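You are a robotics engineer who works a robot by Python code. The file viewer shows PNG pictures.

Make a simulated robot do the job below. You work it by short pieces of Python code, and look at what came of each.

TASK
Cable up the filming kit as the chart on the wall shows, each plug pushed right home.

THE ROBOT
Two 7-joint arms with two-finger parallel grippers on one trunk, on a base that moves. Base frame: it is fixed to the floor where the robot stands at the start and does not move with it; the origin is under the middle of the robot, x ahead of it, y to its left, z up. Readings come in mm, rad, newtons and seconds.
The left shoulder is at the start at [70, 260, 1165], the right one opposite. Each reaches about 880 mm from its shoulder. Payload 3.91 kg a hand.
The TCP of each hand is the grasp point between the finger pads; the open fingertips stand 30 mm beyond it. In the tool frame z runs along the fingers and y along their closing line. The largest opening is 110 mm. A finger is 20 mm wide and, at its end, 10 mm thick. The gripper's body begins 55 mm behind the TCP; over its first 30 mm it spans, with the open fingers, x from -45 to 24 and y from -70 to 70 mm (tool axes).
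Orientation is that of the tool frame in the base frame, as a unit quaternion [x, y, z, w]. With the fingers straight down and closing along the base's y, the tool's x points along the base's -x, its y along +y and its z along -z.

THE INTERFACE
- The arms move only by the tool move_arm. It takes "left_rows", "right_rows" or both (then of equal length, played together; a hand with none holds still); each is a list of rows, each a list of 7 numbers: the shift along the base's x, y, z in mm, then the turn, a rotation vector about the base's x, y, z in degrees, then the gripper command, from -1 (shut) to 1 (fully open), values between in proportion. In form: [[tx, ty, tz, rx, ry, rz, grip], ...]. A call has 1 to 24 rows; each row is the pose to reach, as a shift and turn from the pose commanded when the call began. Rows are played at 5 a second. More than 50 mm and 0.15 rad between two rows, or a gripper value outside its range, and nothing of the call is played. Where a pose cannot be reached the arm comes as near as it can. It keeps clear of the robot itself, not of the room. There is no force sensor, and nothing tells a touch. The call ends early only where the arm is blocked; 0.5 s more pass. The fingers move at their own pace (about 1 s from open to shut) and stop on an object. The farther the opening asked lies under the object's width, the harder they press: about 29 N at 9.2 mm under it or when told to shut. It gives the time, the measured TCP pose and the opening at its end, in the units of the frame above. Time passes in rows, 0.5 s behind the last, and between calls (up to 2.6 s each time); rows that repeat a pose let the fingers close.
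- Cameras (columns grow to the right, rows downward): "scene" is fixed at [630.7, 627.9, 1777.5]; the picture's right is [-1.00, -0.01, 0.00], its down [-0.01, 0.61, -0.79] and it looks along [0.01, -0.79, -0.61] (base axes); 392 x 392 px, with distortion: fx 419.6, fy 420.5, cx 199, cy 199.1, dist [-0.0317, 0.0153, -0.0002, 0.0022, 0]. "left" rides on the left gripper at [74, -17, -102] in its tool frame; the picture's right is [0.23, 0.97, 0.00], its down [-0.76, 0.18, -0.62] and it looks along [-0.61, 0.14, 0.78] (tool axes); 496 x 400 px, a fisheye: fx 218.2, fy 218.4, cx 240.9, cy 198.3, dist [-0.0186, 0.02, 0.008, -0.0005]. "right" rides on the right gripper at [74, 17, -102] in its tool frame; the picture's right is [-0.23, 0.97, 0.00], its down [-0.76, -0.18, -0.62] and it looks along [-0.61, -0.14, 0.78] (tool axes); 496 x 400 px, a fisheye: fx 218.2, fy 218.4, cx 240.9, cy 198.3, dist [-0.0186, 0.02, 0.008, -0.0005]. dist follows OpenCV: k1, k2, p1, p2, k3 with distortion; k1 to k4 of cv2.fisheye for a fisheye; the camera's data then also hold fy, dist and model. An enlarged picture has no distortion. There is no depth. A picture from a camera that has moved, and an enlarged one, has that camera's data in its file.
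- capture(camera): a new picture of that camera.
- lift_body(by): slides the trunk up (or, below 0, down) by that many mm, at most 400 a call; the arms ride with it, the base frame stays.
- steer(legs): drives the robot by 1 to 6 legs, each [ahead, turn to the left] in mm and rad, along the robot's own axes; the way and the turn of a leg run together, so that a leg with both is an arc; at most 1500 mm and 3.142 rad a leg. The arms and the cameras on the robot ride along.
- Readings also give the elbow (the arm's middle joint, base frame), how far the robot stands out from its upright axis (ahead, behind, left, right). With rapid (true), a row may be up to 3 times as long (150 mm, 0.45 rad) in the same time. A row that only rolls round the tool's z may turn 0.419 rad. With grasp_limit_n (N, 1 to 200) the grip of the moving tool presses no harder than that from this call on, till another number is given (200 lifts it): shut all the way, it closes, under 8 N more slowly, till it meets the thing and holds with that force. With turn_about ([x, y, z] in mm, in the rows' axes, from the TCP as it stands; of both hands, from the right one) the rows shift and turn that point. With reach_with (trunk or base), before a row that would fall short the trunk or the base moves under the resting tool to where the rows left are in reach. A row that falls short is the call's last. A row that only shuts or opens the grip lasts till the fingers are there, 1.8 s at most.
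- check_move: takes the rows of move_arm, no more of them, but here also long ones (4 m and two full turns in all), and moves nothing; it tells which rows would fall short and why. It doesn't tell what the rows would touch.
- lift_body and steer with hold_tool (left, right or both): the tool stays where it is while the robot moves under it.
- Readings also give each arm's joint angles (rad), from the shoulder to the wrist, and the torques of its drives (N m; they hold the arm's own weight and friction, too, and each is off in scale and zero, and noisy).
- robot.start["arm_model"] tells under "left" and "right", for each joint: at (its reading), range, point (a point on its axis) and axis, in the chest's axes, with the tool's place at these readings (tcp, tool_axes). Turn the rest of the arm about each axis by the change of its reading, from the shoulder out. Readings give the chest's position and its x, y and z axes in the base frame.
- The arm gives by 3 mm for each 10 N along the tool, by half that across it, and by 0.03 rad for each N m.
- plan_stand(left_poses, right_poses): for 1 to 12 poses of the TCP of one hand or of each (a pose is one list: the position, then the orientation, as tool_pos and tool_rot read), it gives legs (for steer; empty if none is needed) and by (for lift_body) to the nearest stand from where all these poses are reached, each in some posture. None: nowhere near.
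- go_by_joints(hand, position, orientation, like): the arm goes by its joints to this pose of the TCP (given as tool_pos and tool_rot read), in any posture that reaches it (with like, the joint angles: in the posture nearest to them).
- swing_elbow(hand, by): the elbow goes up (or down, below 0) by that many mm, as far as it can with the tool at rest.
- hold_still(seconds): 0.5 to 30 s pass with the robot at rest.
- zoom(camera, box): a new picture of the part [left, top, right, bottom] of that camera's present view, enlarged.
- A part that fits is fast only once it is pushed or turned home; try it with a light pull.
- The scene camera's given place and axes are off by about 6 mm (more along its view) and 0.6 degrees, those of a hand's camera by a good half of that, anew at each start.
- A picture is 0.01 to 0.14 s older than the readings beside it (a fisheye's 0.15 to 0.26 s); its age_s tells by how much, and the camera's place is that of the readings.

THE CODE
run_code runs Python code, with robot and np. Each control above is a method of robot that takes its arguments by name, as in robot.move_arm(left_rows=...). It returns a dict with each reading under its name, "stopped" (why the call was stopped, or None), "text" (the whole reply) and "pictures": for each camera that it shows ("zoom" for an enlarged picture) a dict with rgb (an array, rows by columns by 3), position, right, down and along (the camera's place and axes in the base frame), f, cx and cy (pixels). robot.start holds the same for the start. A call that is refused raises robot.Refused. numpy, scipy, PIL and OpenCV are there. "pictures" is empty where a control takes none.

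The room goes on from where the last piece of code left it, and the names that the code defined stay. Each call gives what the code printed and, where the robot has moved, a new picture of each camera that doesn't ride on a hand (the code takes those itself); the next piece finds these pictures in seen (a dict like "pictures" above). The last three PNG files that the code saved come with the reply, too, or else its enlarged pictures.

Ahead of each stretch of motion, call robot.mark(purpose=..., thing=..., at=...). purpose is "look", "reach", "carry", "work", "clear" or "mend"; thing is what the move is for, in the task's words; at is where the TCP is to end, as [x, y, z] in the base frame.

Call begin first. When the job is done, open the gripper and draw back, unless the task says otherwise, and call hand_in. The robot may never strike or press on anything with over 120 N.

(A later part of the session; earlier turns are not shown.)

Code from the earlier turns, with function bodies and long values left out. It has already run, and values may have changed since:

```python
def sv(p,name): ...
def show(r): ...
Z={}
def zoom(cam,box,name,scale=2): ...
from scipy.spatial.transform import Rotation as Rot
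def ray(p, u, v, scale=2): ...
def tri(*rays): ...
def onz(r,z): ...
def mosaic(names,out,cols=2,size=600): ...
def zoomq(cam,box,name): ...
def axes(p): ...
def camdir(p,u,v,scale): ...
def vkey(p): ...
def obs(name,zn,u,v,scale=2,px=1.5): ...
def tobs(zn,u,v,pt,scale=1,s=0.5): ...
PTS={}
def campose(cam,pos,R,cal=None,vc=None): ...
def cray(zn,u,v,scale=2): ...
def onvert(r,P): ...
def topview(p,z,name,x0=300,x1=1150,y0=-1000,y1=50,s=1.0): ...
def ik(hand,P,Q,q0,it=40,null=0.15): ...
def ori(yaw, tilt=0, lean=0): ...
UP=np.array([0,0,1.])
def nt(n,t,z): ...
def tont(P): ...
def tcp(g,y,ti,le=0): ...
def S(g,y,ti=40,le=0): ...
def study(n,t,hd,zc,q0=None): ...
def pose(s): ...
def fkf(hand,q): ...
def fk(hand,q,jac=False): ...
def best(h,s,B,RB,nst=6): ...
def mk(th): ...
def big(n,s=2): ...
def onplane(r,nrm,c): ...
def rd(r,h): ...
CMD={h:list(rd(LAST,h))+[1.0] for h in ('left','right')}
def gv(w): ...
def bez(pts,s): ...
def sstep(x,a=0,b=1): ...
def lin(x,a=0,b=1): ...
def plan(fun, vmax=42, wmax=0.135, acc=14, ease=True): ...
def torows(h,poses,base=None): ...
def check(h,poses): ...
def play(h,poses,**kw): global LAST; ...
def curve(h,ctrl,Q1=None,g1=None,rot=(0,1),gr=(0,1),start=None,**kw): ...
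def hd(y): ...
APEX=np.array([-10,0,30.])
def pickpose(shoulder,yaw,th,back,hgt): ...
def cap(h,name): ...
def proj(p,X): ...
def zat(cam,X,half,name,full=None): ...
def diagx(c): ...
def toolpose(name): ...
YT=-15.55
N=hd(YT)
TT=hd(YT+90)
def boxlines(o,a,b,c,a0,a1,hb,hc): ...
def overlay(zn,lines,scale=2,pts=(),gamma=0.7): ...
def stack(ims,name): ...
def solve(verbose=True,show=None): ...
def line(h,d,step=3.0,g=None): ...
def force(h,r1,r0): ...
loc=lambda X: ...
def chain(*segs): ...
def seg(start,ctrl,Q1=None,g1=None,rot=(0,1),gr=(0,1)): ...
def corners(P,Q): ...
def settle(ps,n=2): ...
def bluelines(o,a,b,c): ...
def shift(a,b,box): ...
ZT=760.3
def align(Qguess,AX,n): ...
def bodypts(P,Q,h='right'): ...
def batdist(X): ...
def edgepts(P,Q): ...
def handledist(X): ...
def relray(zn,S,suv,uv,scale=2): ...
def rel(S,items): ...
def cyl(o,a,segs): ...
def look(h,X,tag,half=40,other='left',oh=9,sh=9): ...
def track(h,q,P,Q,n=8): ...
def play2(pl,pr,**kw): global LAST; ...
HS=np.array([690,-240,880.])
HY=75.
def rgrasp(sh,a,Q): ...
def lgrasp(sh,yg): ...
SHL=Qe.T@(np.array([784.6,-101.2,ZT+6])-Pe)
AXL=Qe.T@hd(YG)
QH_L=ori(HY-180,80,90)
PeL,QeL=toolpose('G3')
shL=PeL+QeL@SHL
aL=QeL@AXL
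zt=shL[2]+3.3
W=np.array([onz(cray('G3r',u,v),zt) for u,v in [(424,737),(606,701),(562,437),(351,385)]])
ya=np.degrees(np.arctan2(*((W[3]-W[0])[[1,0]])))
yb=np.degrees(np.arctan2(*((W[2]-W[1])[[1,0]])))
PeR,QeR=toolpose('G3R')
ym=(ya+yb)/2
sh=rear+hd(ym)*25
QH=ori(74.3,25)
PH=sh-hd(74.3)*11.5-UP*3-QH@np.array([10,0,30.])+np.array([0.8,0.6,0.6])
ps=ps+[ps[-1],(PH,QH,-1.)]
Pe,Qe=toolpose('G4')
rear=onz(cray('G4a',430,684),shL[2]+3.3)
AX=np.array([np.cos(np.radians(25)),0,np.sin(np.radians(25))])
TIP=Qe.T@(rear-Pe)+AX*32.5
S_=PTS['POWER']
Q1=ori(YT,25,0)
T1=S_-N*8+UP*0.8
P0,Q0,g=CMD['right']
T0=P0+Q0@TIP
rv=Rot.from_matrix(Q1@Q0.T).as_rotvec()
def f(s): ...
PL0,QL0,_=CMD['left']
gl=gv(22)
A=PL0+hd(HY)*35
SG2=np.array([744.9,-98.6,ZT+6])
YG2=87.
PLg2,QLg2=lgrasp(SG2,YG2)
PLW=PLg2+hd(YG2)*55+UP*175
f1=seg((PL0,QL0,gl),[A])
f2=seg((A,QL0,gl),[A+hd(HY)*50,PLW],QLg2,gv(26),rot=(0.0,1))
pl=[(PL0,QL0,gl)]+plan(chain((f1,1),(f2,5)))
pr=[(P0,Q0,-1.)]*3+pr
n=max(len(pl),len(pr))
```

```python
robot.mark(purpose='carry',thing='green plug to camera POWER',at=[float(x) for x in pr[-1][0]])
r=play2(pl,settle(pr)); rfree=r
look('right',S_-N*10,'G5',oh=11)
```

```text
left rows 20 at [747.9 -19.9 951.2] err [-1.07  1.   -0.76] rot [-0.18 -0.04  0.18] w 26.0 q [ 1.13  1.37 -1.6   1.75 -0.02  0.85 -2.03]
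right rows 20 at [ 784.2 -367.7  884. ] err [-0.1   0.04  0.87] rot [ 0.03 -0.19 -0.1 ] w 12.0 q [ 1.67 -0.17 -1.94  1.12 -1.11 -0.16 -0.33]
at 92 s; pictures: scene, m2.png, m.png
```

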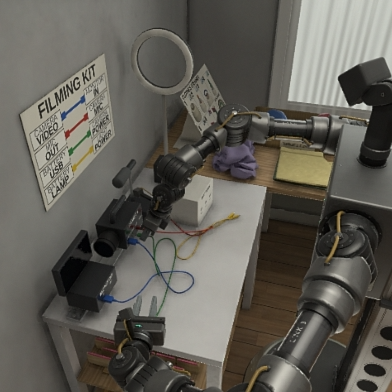

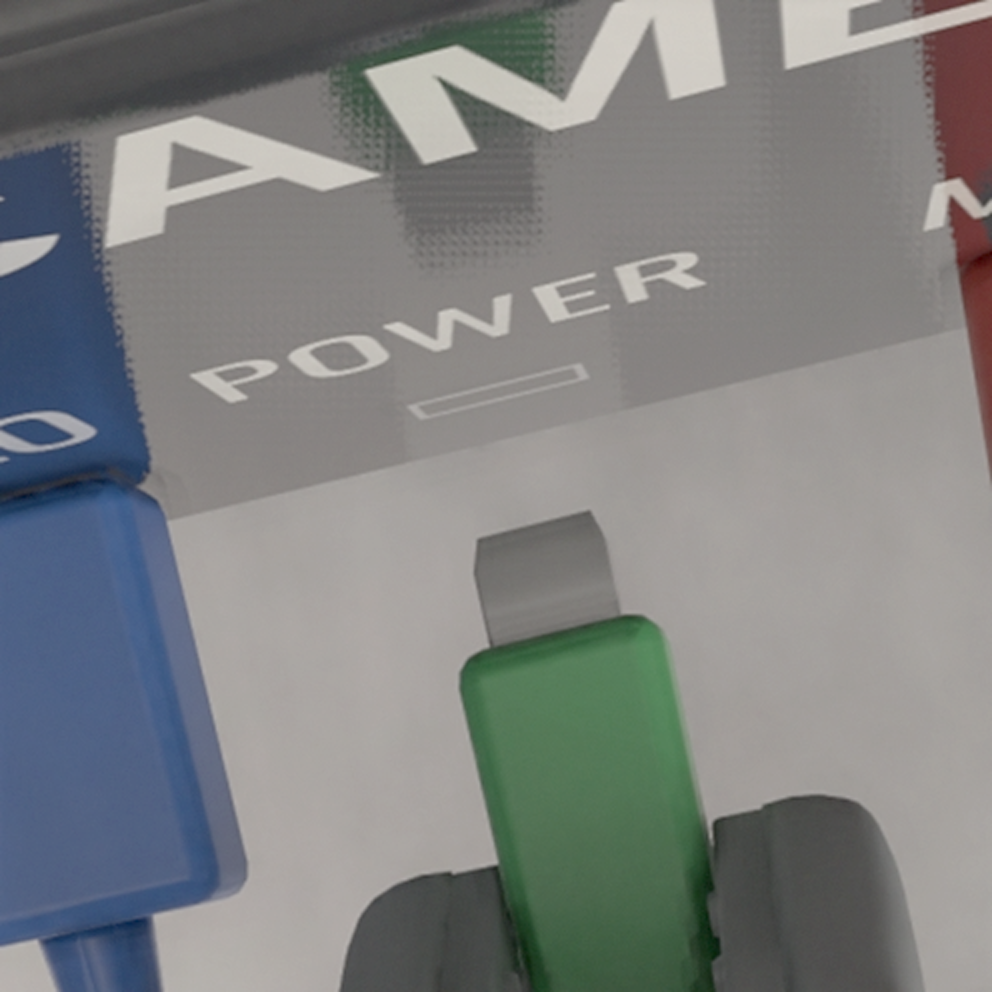

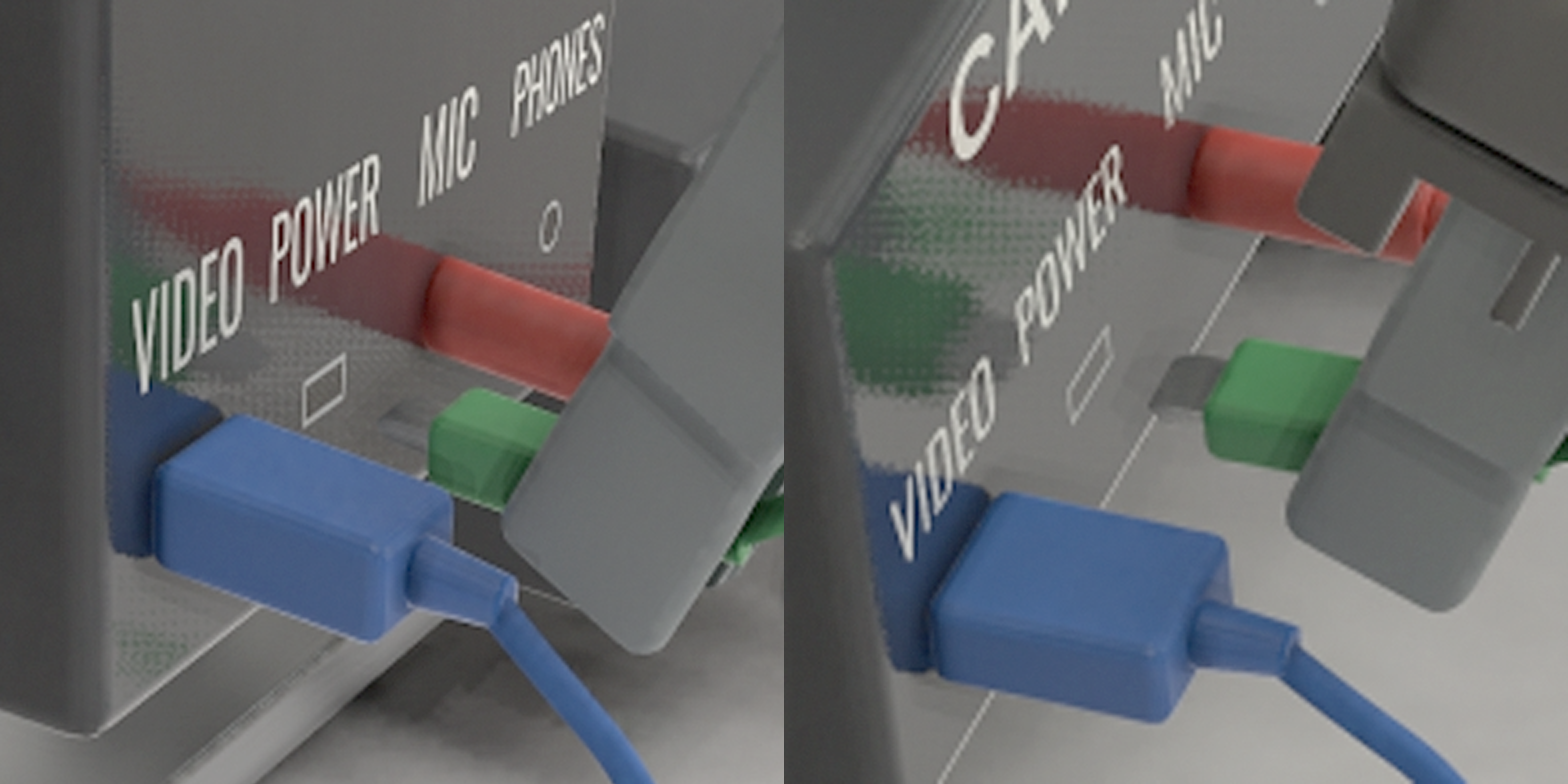

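```python
it=[('G5a',(498.5,391.5),(534,525)),('G5o',(424.5,490),(491,517)),('G5s',(306,374.5),(379,382))]
X,e=rel(S_,it); d=tont(X-S_); print('tip',d,e)
def greenlines(o,a,b,c): return boxlines(o,a,b,c,-7.5,-1.5,4.2,1.25)+boxlines(o,a,b,c,-32.5,-7.5,6,3.4)+boxlines(o,a,b,c,0,0,3.5,0.4)
def overrel(zn,S,suv,lines,scale=2,crop=None):
    o,dv=cray(zn,*suv); off=(S-o)-dv*((S-o)@dv)
    im=overlay(zn,[(a-off,b-off) for a,b in lines],scale,gamma=0.6)
    if crop:
        u,v=proj(Z[zn],S-off-N*14)*scale; u=int(u);v=int(v); im=im[max(0,v-crop):v+crop,max(0,u-crop):u+crop]
    return im
Ls=greenlines(X,N,TT,UP)
stack([overrel(zn,S_,s,Ls,4,350) for zn,s,_ in it[1:]],'m.png'); stack([overrel('G5a',S_,it[0][1],Ls,2)],'m2.png')
```

```text
tip [-7.85 -0.59 -0.22] [0.16 0.36 0.43]
at 92 s; pictures: m.png, m2.png
```

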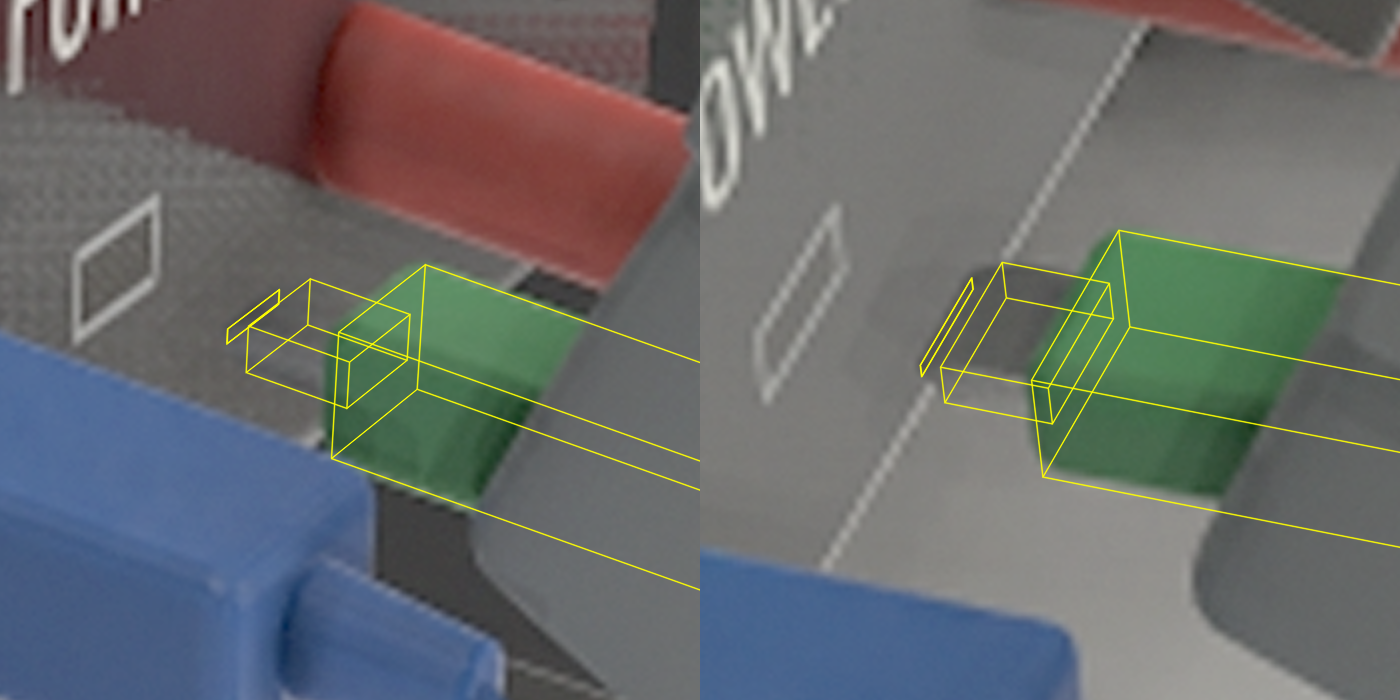

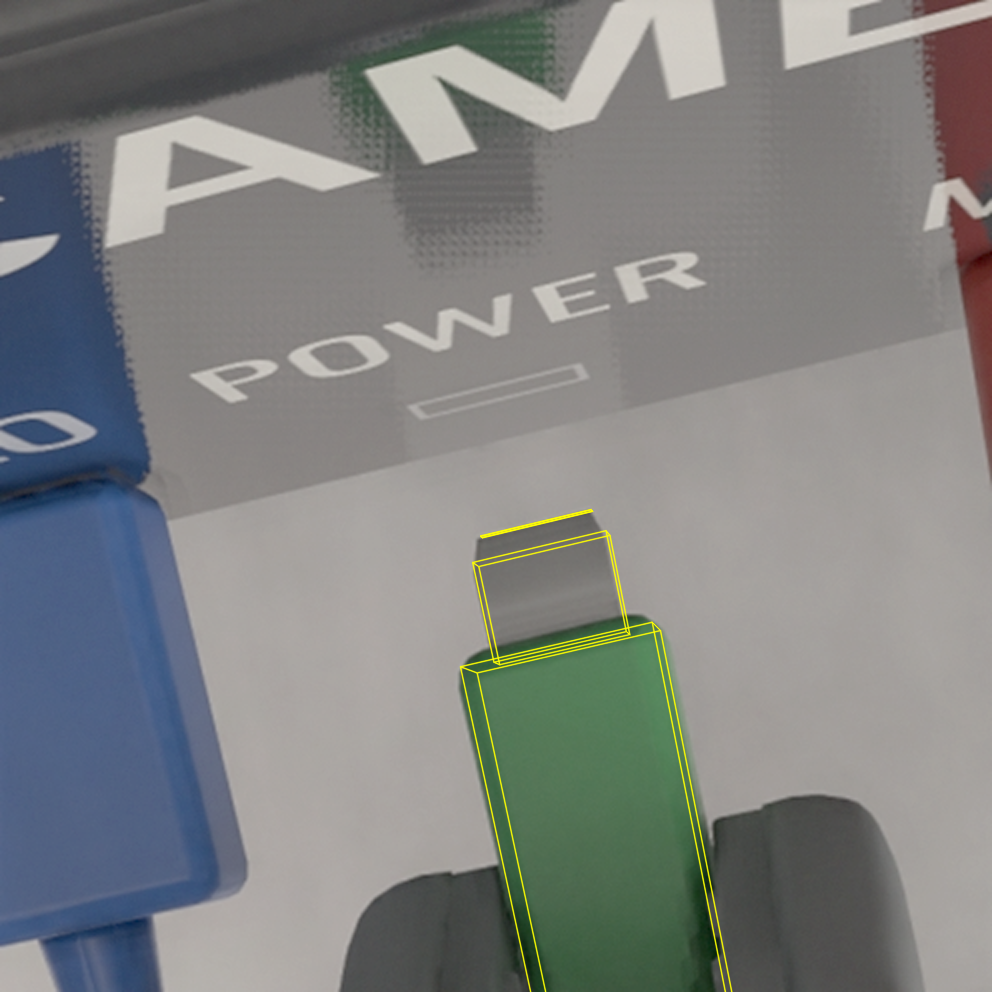

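```python
P0,Q0,_=CMD['right']; L=7.85+6.8
ps=[(P0+nt(n_,0.55,0.15),Q0,-1.) for n_ in (3,6,8,10.5,13,L+0.7,L+3,L+5.2,L+5.2,L+5.2)]
robot.mark(purpose='work',thing='green plug into camera POWER',at=[float(x) for x in ps[-1][0]])
r=play('right',ps); print(tont(rd(r,'right')[0]-CMD['right'][0]),'F',force('right',r,rfree))
look('right',S_-N*10,'G6',oh=11)
```

```text
right rows 10 at [ 797.4 -370.2  883.1] err [-6.17  2.33 -0.18] rot err deg [ 0.11  0.39 -0.1 ] w 12.0 q [ 1.66 -0.21 -1.96  1.   -1.1  -0.1  -0.4 ] tq [31.53  4.99  5.19 -3.3   2.32 -2.49  0.05]
[-6.57  0.59 -0.18] F [13.26  2.39 -2.48]
at 94 s; pictures: scene, m2.png, m.png
```

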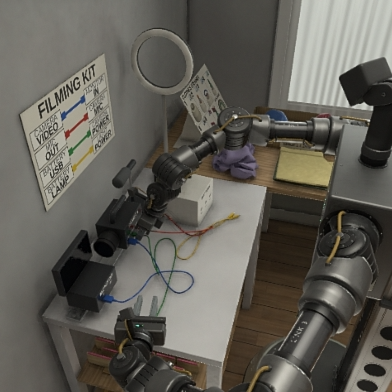

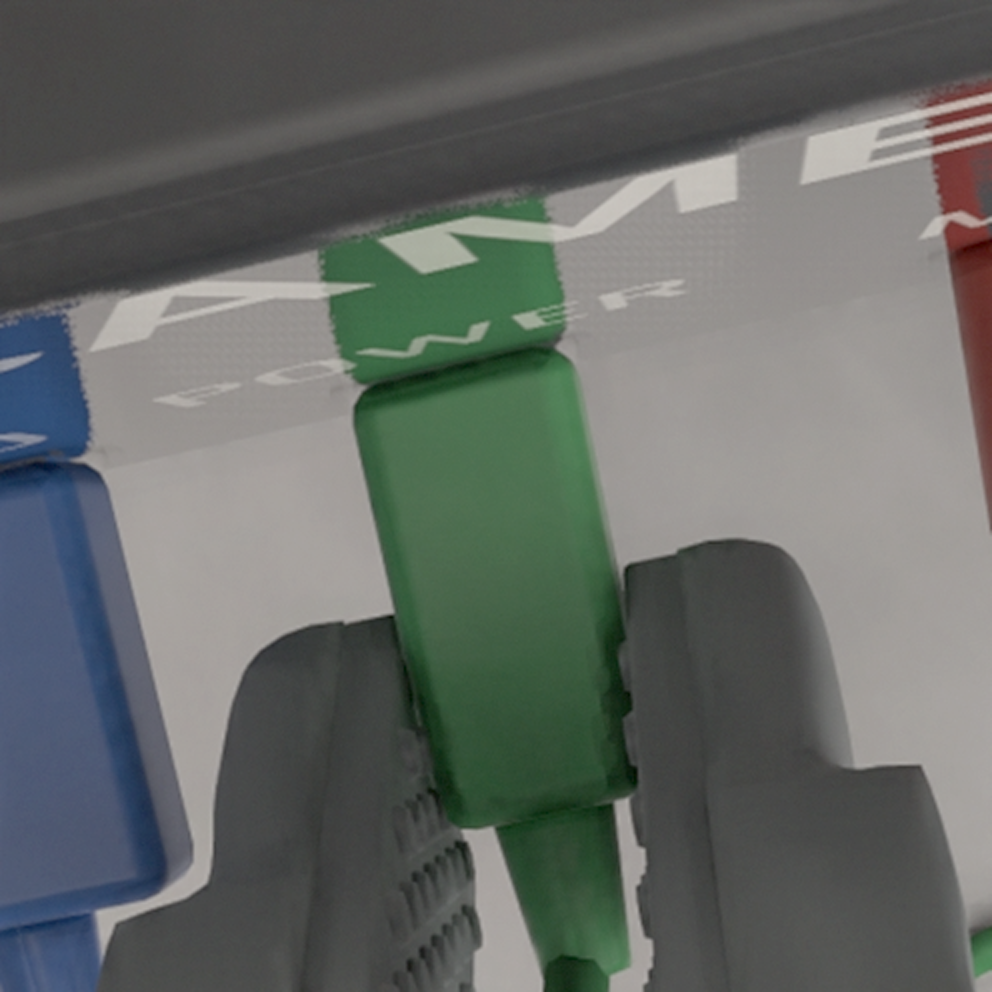

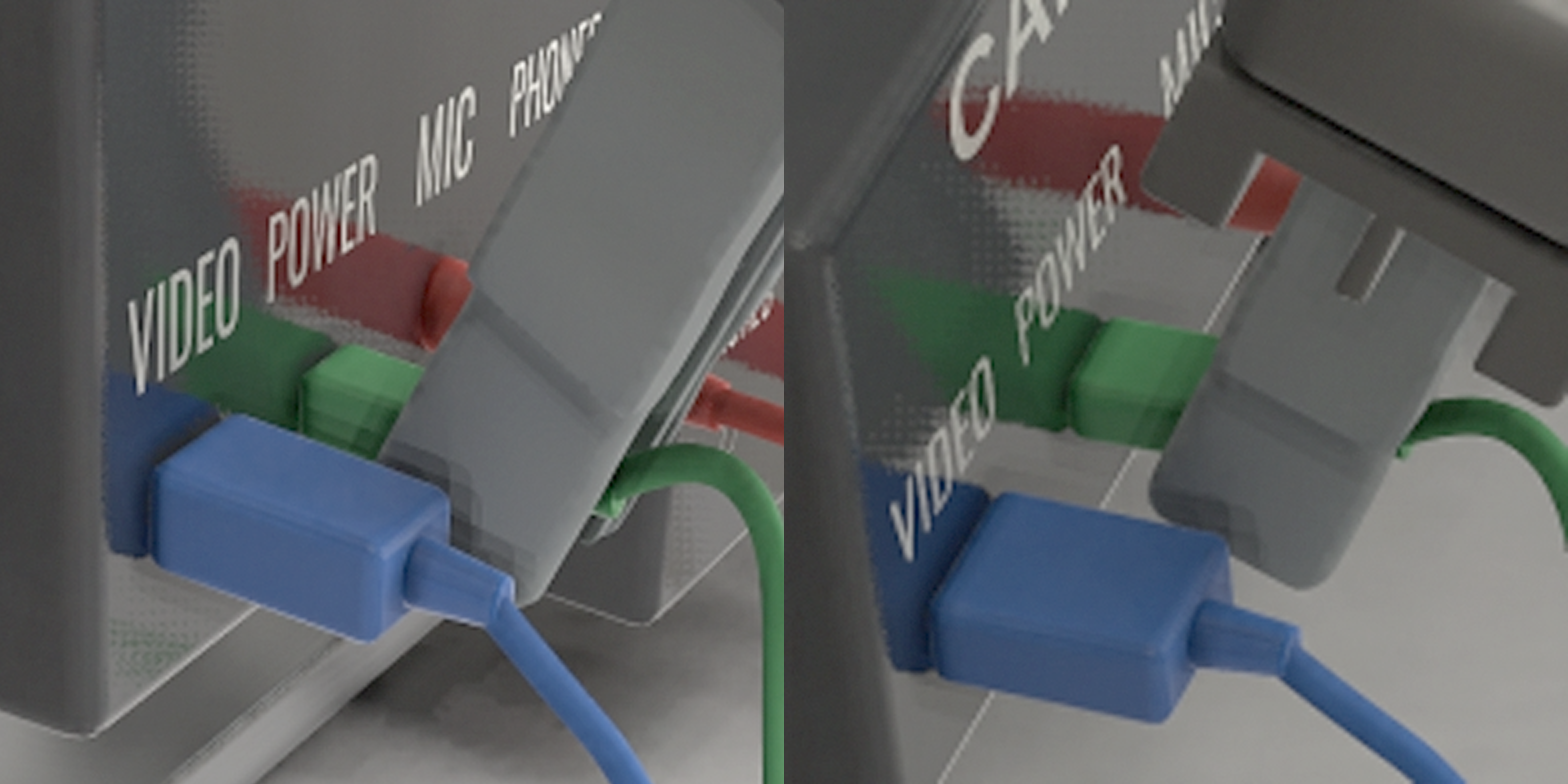

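```python
ps=settle(line('right',-N*7.0,3.5),2)
robot.mark(purpose='work',thing='light pull on green plug in camera POWER',at=[float(x) for x in ps[-1][0]])
r=play('right',ps); print(tont(rd(r,'right')[0]-CMD['right'][0]),'F',force('right',r,rfree))
p=cap('right','G7');zat('right',S_-N*10,40,'G7a',p)
zoomq('scene',[120,195,260,335],'t1');q=cap('left','G7L');zat('left',SG2,24,'t2',q)
stack([overlay('G7a',[],1,gamma=0.6),overlay('t2',[],1,pts=[SG2+UP*6])],'m.png');big('t1')
```

```text
right rows 5 at [ 797.  -370.1  882.6] err [ 0.18  0.55 -0.68] rot err deg [-0.12 -0.42 -0.13] w 12.0 q [ 1.66 -0.19 -1.96  1.04 -1.09 -0.13 -0.38] tq [26.21  1.76  5.45 -0.6  -0.33  0.09  0.01]
[ 0.02  0.58 -0.68] F [-2.29 -1.05 -2.17]
at 95 s; pictures: scene, m.png, t1.png
```

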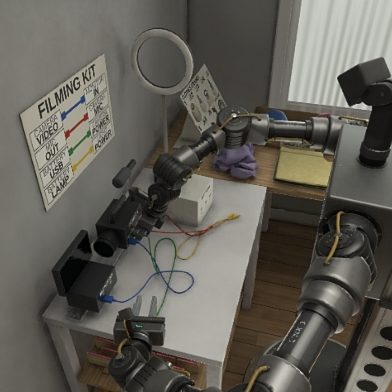

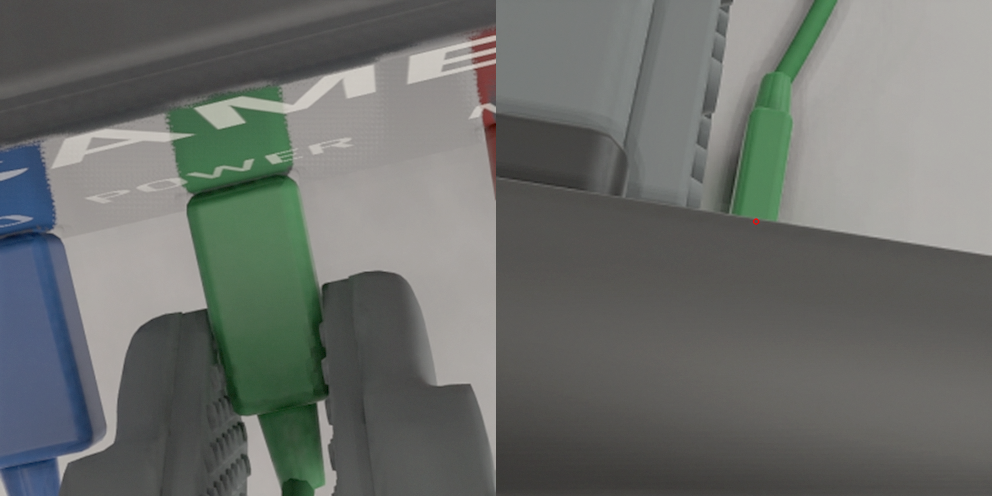

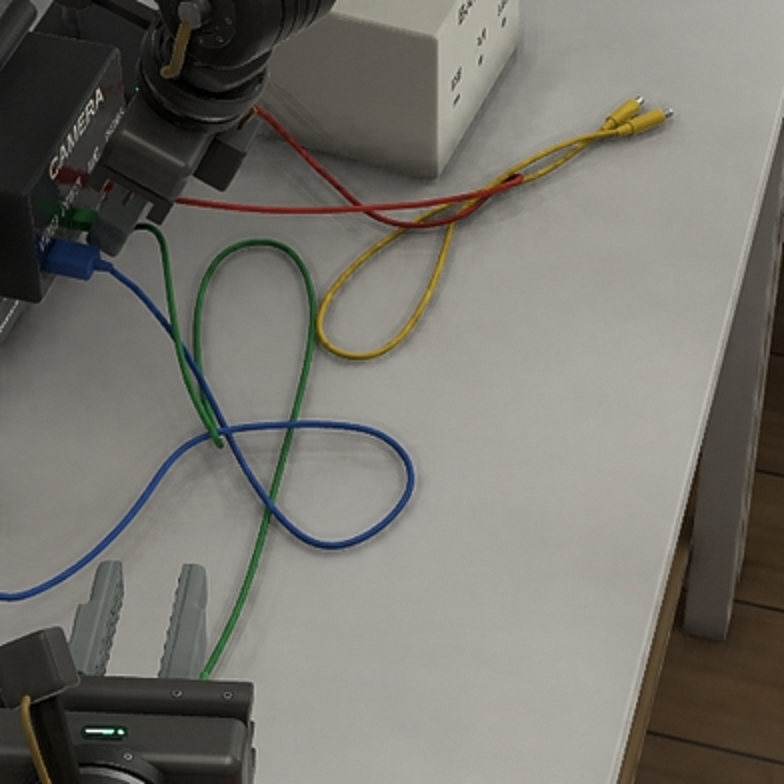

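```python
QH=ori(HY,25); PW=rgrasp(HS,hd(HY),QH)+UP*55-hd(HY)*15
P0,Q0,_=CMD['right']; A=P0-Q0[:,2]*30
f1=seg((P0,Q0,gv(18)),[A]); f2=seg((A,Q0,gv(18)),[A-Q0[:,2]*45,PW+UP*10,PW],QH,gv(24),rot=(0.08,1),gr=(0.2,0.4))
pr=[(P0,Q0,gv(18))]+plan(chain((f1,1),(f2,6)))
SG2=np.array([744.8,-98.5,ZT+6]); YG2=86.3
PLg,QLg=lgrasp(SG2,YG2); PLg=PLg+np.array([0.7,-0.3,0.3])
pl=curve('left',[PLg+hd(YG2)*55+UP*50,PLg+hd(YG2)*45-UP*2,PLg+hd(YG2)*15,PLg],QLg,gv(20),vmax=18)
print(len(pl),len(pr),[np.round((P+Q@APEX-SG2)[1:],1).tolist() for P,Q,_ in pl[-7:]],check('left',pl),check('right',pr))
pl=[pl[0]]*0+pl
robot.mark(purpose='reach',thing='second green plug',at=[float(x) for x in PLg])
r=play2(pl,pr)
p=cap('left','H1');zoomq('left',[200,110,280,190],'H1a');zat('scene',SG2,14,'H1s')
stack([overlay('H1a',[],2,gamma=0.8)[200:984,100:884],overlay('H1s',[],2,gamma=0.8)],'m.png')
```

```text
14 16 [[42.3, 50.9], [38.5, 34.7], [32.7, 19.1], [23.4, 5.4], [10.2, -2.6], [-0.1, -4.1], [-5.3, -4.1]] every row is in reach every row is in reach
left rows 16 at [747.2 -76.6 777.1] err [ 0.23 -0.56 -0.16] rot [-0.14 -0.17  0.46] w 20.9 q [ 0.88  1.03 -1.72  1.4   0.25  0.86 -2.13]
right rows 16 at [ 678.9 -285.7  955.3] err [ 0.87 -1.03  0.34] rot [-0.25 -0.21 -0.03] w 23.8 q [ 1.85  0.02 -1.93  1.55 -0.77  0.32 -1.57]
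at 99 s; pictures: scene, m.png
```

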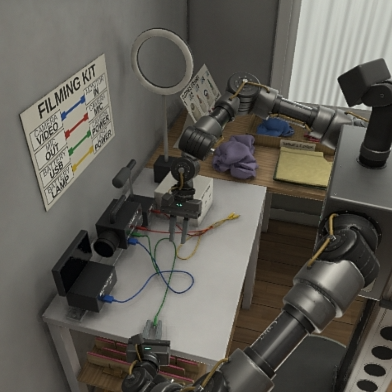

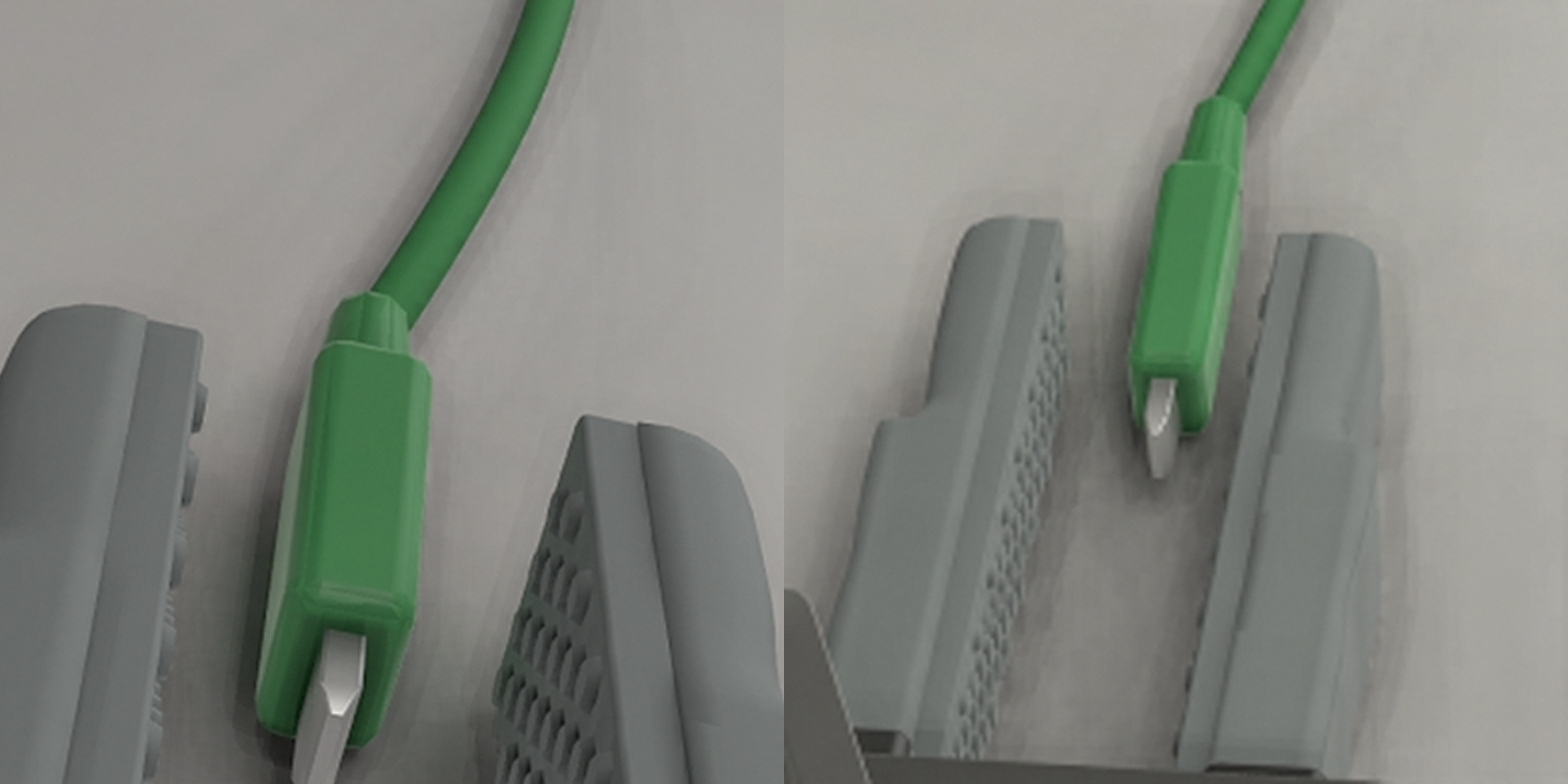

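```python
P0,Q0,_=CMD['left']
r=play('left',[(P0,Q0,-1.)])
SHL=np.array([-6.3,0,23.4]); T0=P0+Q0@SHL; rv=Rot.from_matrix(QH_L@Q0.T).as_rotvec()
def f(s):
    Q=Rot.from_rotvec(rv*lin(s,0.12,0.92)).as_matrix()@Q0
    return bez([T0,T0+UP*80+hd(YG2)*5,np.array([725,-150,890.]),HS],s)-Q@SHL,Q,-1.
ps=plan(f)
if 6.0<r['left_gripper_width']<8.0:
    robot.mark(purpose='carry',thing='second green plug, turned flat, to the right hand',at=[float(x) for x in ps[-1][0]])
    r=play('left',settle(ps))
    p=cap('left','H3');zoomq('left',[200,100,280,180],'H3a');q=cap('right','H3R');zat('right',HS-hd(HY)*12,34,'H3r',q);zat('scene',HS,16,'H3s')
    big('H3r');stack([overlay('H3a',[],2,gamma=0.6)[200:984,100:884],overlay('H3s',[],2,gamma=0.8)],'m.png')
```

```text
left rows 1 at [747.5 -76.1 776.9] err [ 0.53 -0.06 -0.36] rot err deg [-0.13 -0.15  0.24] w 6.9 q [ 0.88  1.03 -1.72  1.39  0.25  0.87 -2.13] tq [13.99 13.34  4.81  2.24  1.04  0.63 -0.01]
left rows 17 at [ 705.7 -220.8  878.6] err [ 0.1   0.65 -1.4 ] rot err deg [-0.11 -0.14  0.17] w 6.9 q [ 0.94  0.81 -1.39  1.48 -0.29  0.96 -0.73] tq [18.44  7.69  6.24  4.35  1.03  0.83 -0.15]
at 103 s; pictures: scene, H3r.png, m.png
```

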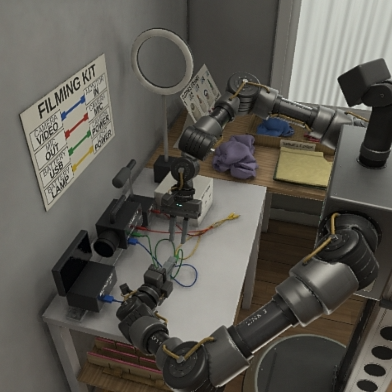

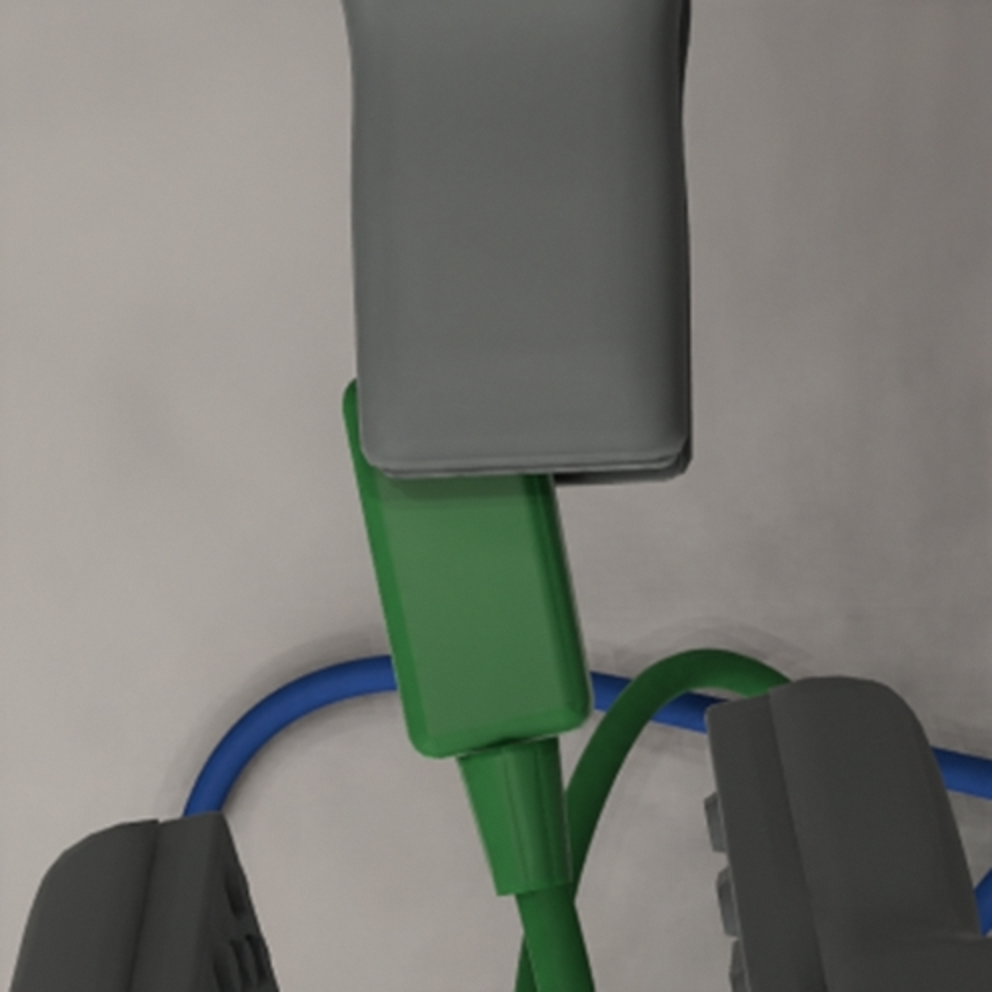

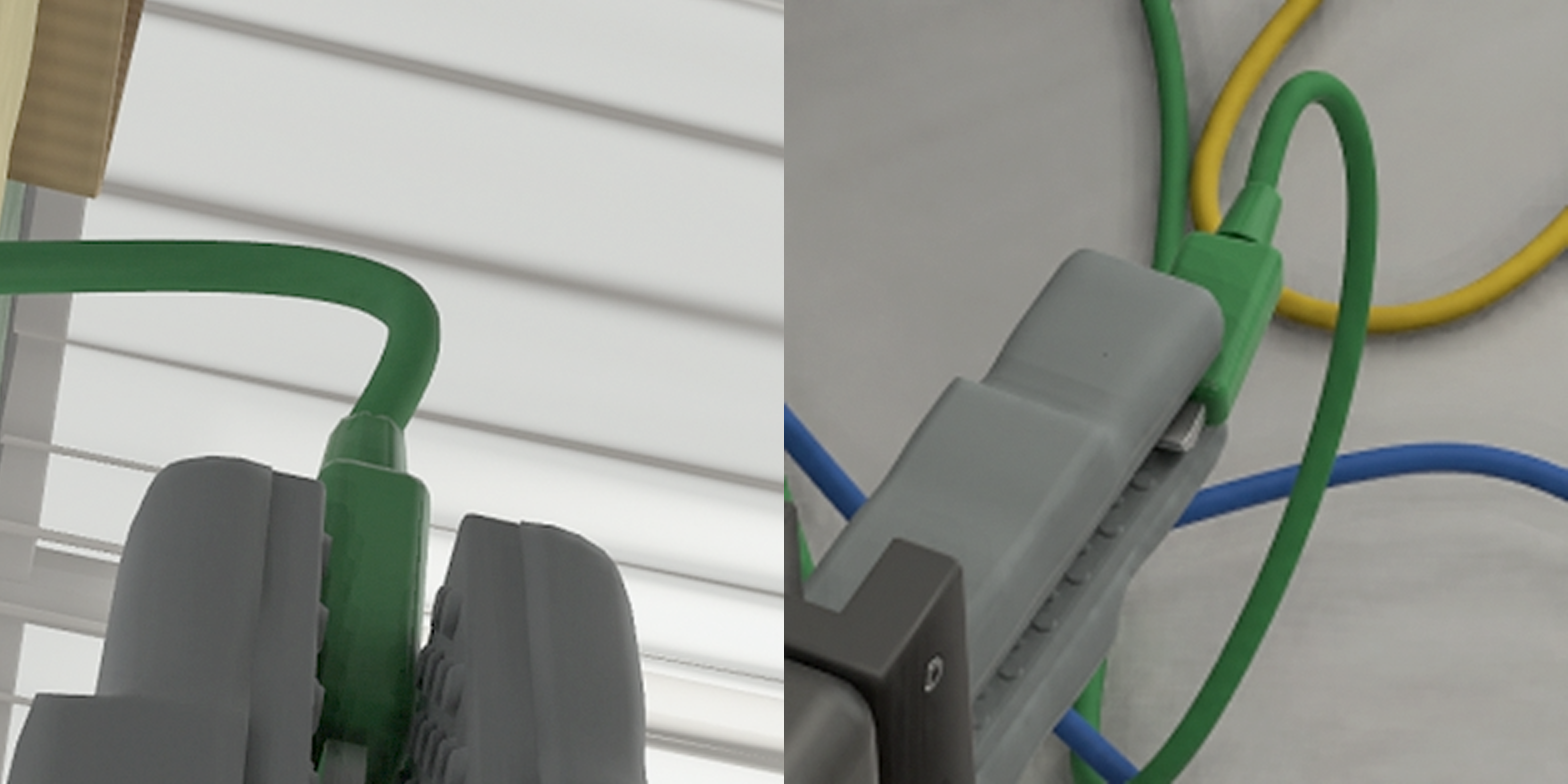

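```python
X,e=tri(cray('H3r',504,746),cray('H3s',1232-784,239)); print(X,e)
zc=879.7; zt=zc+3.3
W=np.array([onz(cray('H3r',u,v),zt) for u,v in [(414,763),(597,727),(553,477),(343,400)]])
ya=np.degrees(np.arctan2(*((W[3]-W[0])[[1,0]]))); yb=np.degrees(np.arctan2(*((W[2]-W[1])[[1,0]]))); ym=(ya+yb)/2
PeR,QeR=toolpose('H3R'); off=PeR-CMD['right'][0]
sh=(W[0]+W[1])/2+hd(ym)*25; sh[2]=zc; print(ya,yb,sh,off)
print('left fingertip edge',[(onz(cray('H3r',u,v),zc+4)-sh)@hd(ym) for u,v in [(383,477),(688,458)]])
QH=ori(ym,25); PH=sh-hd(ym)*11.8-UP*3-QH@np.array([10,0,30.])-np.array([off[0],off[1],-0.3])
ps=curve('right',[PH+UP*20-hd(ym)*6,PH],QH,gv(22),vmax=22); ps=ps+[ps[-1],(PH,QH,-1.)]
robot.mark(purpose='reach',thing='second green plug in the left hand',at=[float(x) for x in PH])
r=play('right',ps)
p=cap('right','H4');zoomq('right',[210,115,290,195],'H4a');zat('scene',HS,16,'H4s')
stack([overlay('H4a',[],2,gamma=0.8)[100:884,100:884],overlay('H4s',[],2,gamma=0.8)],'m.png')
```

```text
[ 682.65 -264.63  881.82] [1.5 1.5]
74.04517793835686 73.77606486161687 [ 688.26 -240.82  879.7 ] [-1.37 -1.43  0.32]
left fingertip edge [np.float64(-6.284655534711258), np.float64(-9.154572098907648)]
right rows 7 at [ 681.4 -271.3  900.9] err [1.06 0.32 0.94] rot err deg [-0.07  0.11 -0.13] w 12.1 q [ 1.75 -0.02 -1.97  1.5  -0.74  0.24 -1.58] tq [26.31  2.89  7.66 -0.78  1.16 -0.03  0.06]
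at 105 s; pictures: scene, m.png
```

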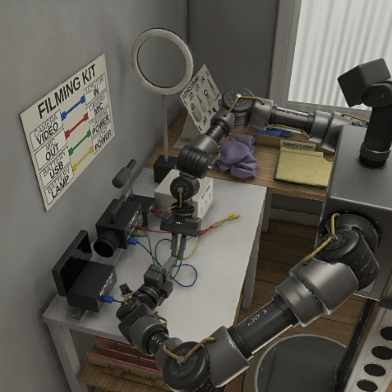

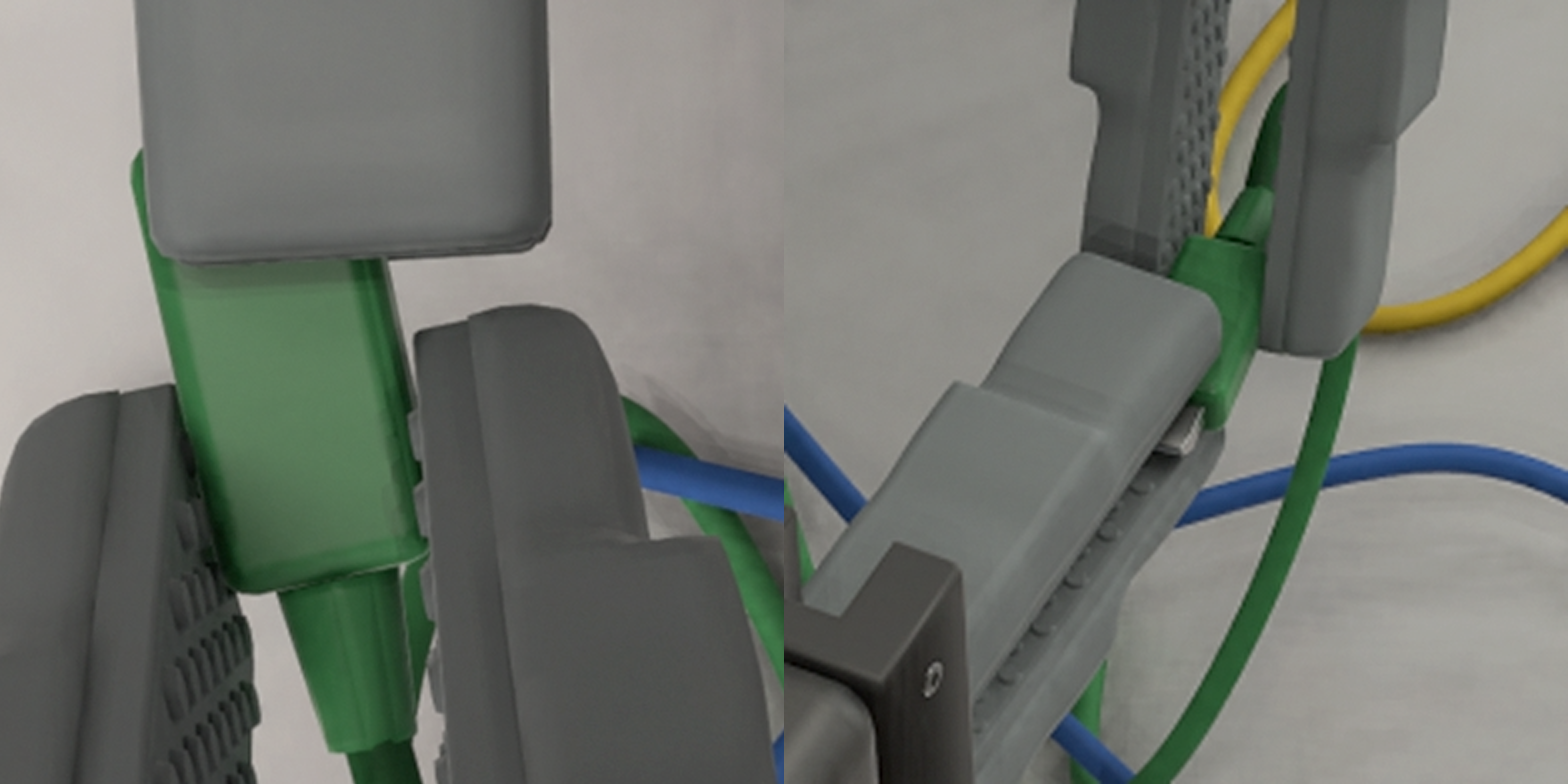

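```python
for n in ('USB','FAN','LAMP'): print(n,PTS[n])
v=PTS['USB']-PTS['LAMP']; YB=np.degrees(np.arctan2(-v[0],v[1])); NB=hd(YB); TB=hd(YB+90); print(YB)
TIP=np.array([28.7,0,35.9])
S_=PTS['USB']; Q1=ori(YB,25,0); T1=S_-NB*9+UP*0.8
P0,Q0,g=CMD['right']; T0=P0+Q0@TIP; rv=Rot.from_matrix(Q1@Q0.T).as_rotvec()
def f(s):
    Q=Rot.from_rotvec(rv*lin(s,0.05,0.8)).as_matrix()@Q0
    return bez([T0,T0+nt(-10,-80,0),nt(680,-330,880),T1-NB*45+UP*15,T1],s)-Q@TIP,Q,-1.
pr=plan(f)
PL0,QL0,_=CMD['left']; gl=gv(22); A=PL0+hd(HY)*35
QO=ori(-100,72); PO=nt(660,-10,925)-QO@[0,0,30]
f1=seg((PL0,QL0,gl),[A]); f2=seg((A,QL0,gl),[A+hd(HY)*12+UP*15,PO],QO,gv(26),rot=(0.0,1))
pl=[(PL0,QL0,gl)]+plan(chain((f1,1),(f2,5)))
pr=[(P0,Q0,-1.)]*3+pr
for i in range(max(len(pl),len(pr))):
    a=pl[min(i,len(pl)-1)];b=pr[min(i,len(pr)-1)]
    A_=np.vstack([bodypts(a[0],a[1]),a[0]+a[1]@[74,-17,-102]]);B_=np.vstack([bodypts(b[0],b[1]),b[0]+b[1]@[74,17,-102],b[0]+b[1]@TIP])
    print(tont(b[0]+b[1]@TIP),tont(a[0]+a[1]@[0,0,30]),round(np.linalg.norm(A_[:,None]-B_[None],axis=2).min()),round(batdist(B_[:-1])))
print(check('left',pl),check('right',pr+[(pr[-1][0]+NB*22,Q1,-1.)]))
```

```text
USB [ 608.28 -559.89  804.21]
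FAN [ 591.97 -601.88  804.18]
LAMP [ 575.41 -644.15  803.68]
-21.315184313910116
[728.64 -38.12 879.56] [734.21 -53.79 880.  ] 13 201
[728.64 -38.12 879.56] [734.06 -37.77 880.  ] 16 201
[728.64 -38.12 879.56] [733.78 -18.13 880.47] 27 201
[726.48 -54.25 879.54] [732.87 -16.32 882.1 ] 43 186
[723.54 -74.53 879.39] [731.01 -14.71 884.07] 63 168
[ 719.4  -101.86  878.83] [728.19 -13.31 886.39] 90 145
[ 714.89 -131.25  877.67] [724.42 -12.11 889.09] 120 124
[ 710.3  -161.6   875.77] [719.68 -11.11 892.17] 151 98
[ 705.87 -191.95  873.02] [713.96 -10.32 895.66] 183 81
[ 701.86 -221.44  869.38] [707.26  -9.75 899.57] 213 77
[ 698.49 -249.36  864.82] [699.56  -9.38 903.91] 229 77
[ 695.96 -275.13  859.41] [690.84  -9.23 908.7 ] 242 67
[ 694.45 -298.28  853.23] [681.1   -9.29 913.94] 254 60
[ 694.13 -318.48  846.42] [671.02  -9.55 919.26] 264 59
[ 695.13 -335.52  839.16] [663.78  -9.83 923.04] 273 59
[ 697.59 -349.32  831.71] [660. -10. 925.] 280 58
[ 701.3  -359.35  824.79] [660. -10. 925.] 282 55
[ 715.95 -372.94  810.34] [660. -10. 925.] 295 39
[ 727.16 -375.42  805.01] [660. -10. 925.] 298 28
every row is in reach every row is in reach
at 105 s; pictures: scene
```

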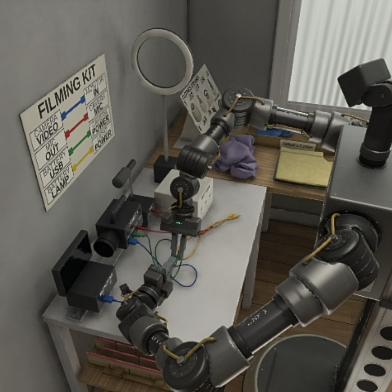

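```python
robot.mark(purpose='carry',thing='green plug to battery USB',at=[float(x) for x in pr[-1][0]])
r=play2(pl,settle(pr)); rfree=r
look('right',S_-NB*10,'H5',oh=11)
```

```text
left rows 21 at [ 636.9 -157.2  933.9] err [-1.22  1.27 -0.37] rot [-0.1  -0.09  0.34] w 26.2 q [ 1.2   1.2  -1.67  2.14 -0.17  0.32 -2.08]
right rows 21 at [ 560.8 -542.7  825.2] err [-0.73 -1.05 -0.22] rot [ 0.1  -0.04  0.1 ] w 12.1 q [ 1.71  0.41 -2.2   2.12 -1.05 -0.61  0.09]
at 110 s; pictures: scene, m2.png, m.png
```

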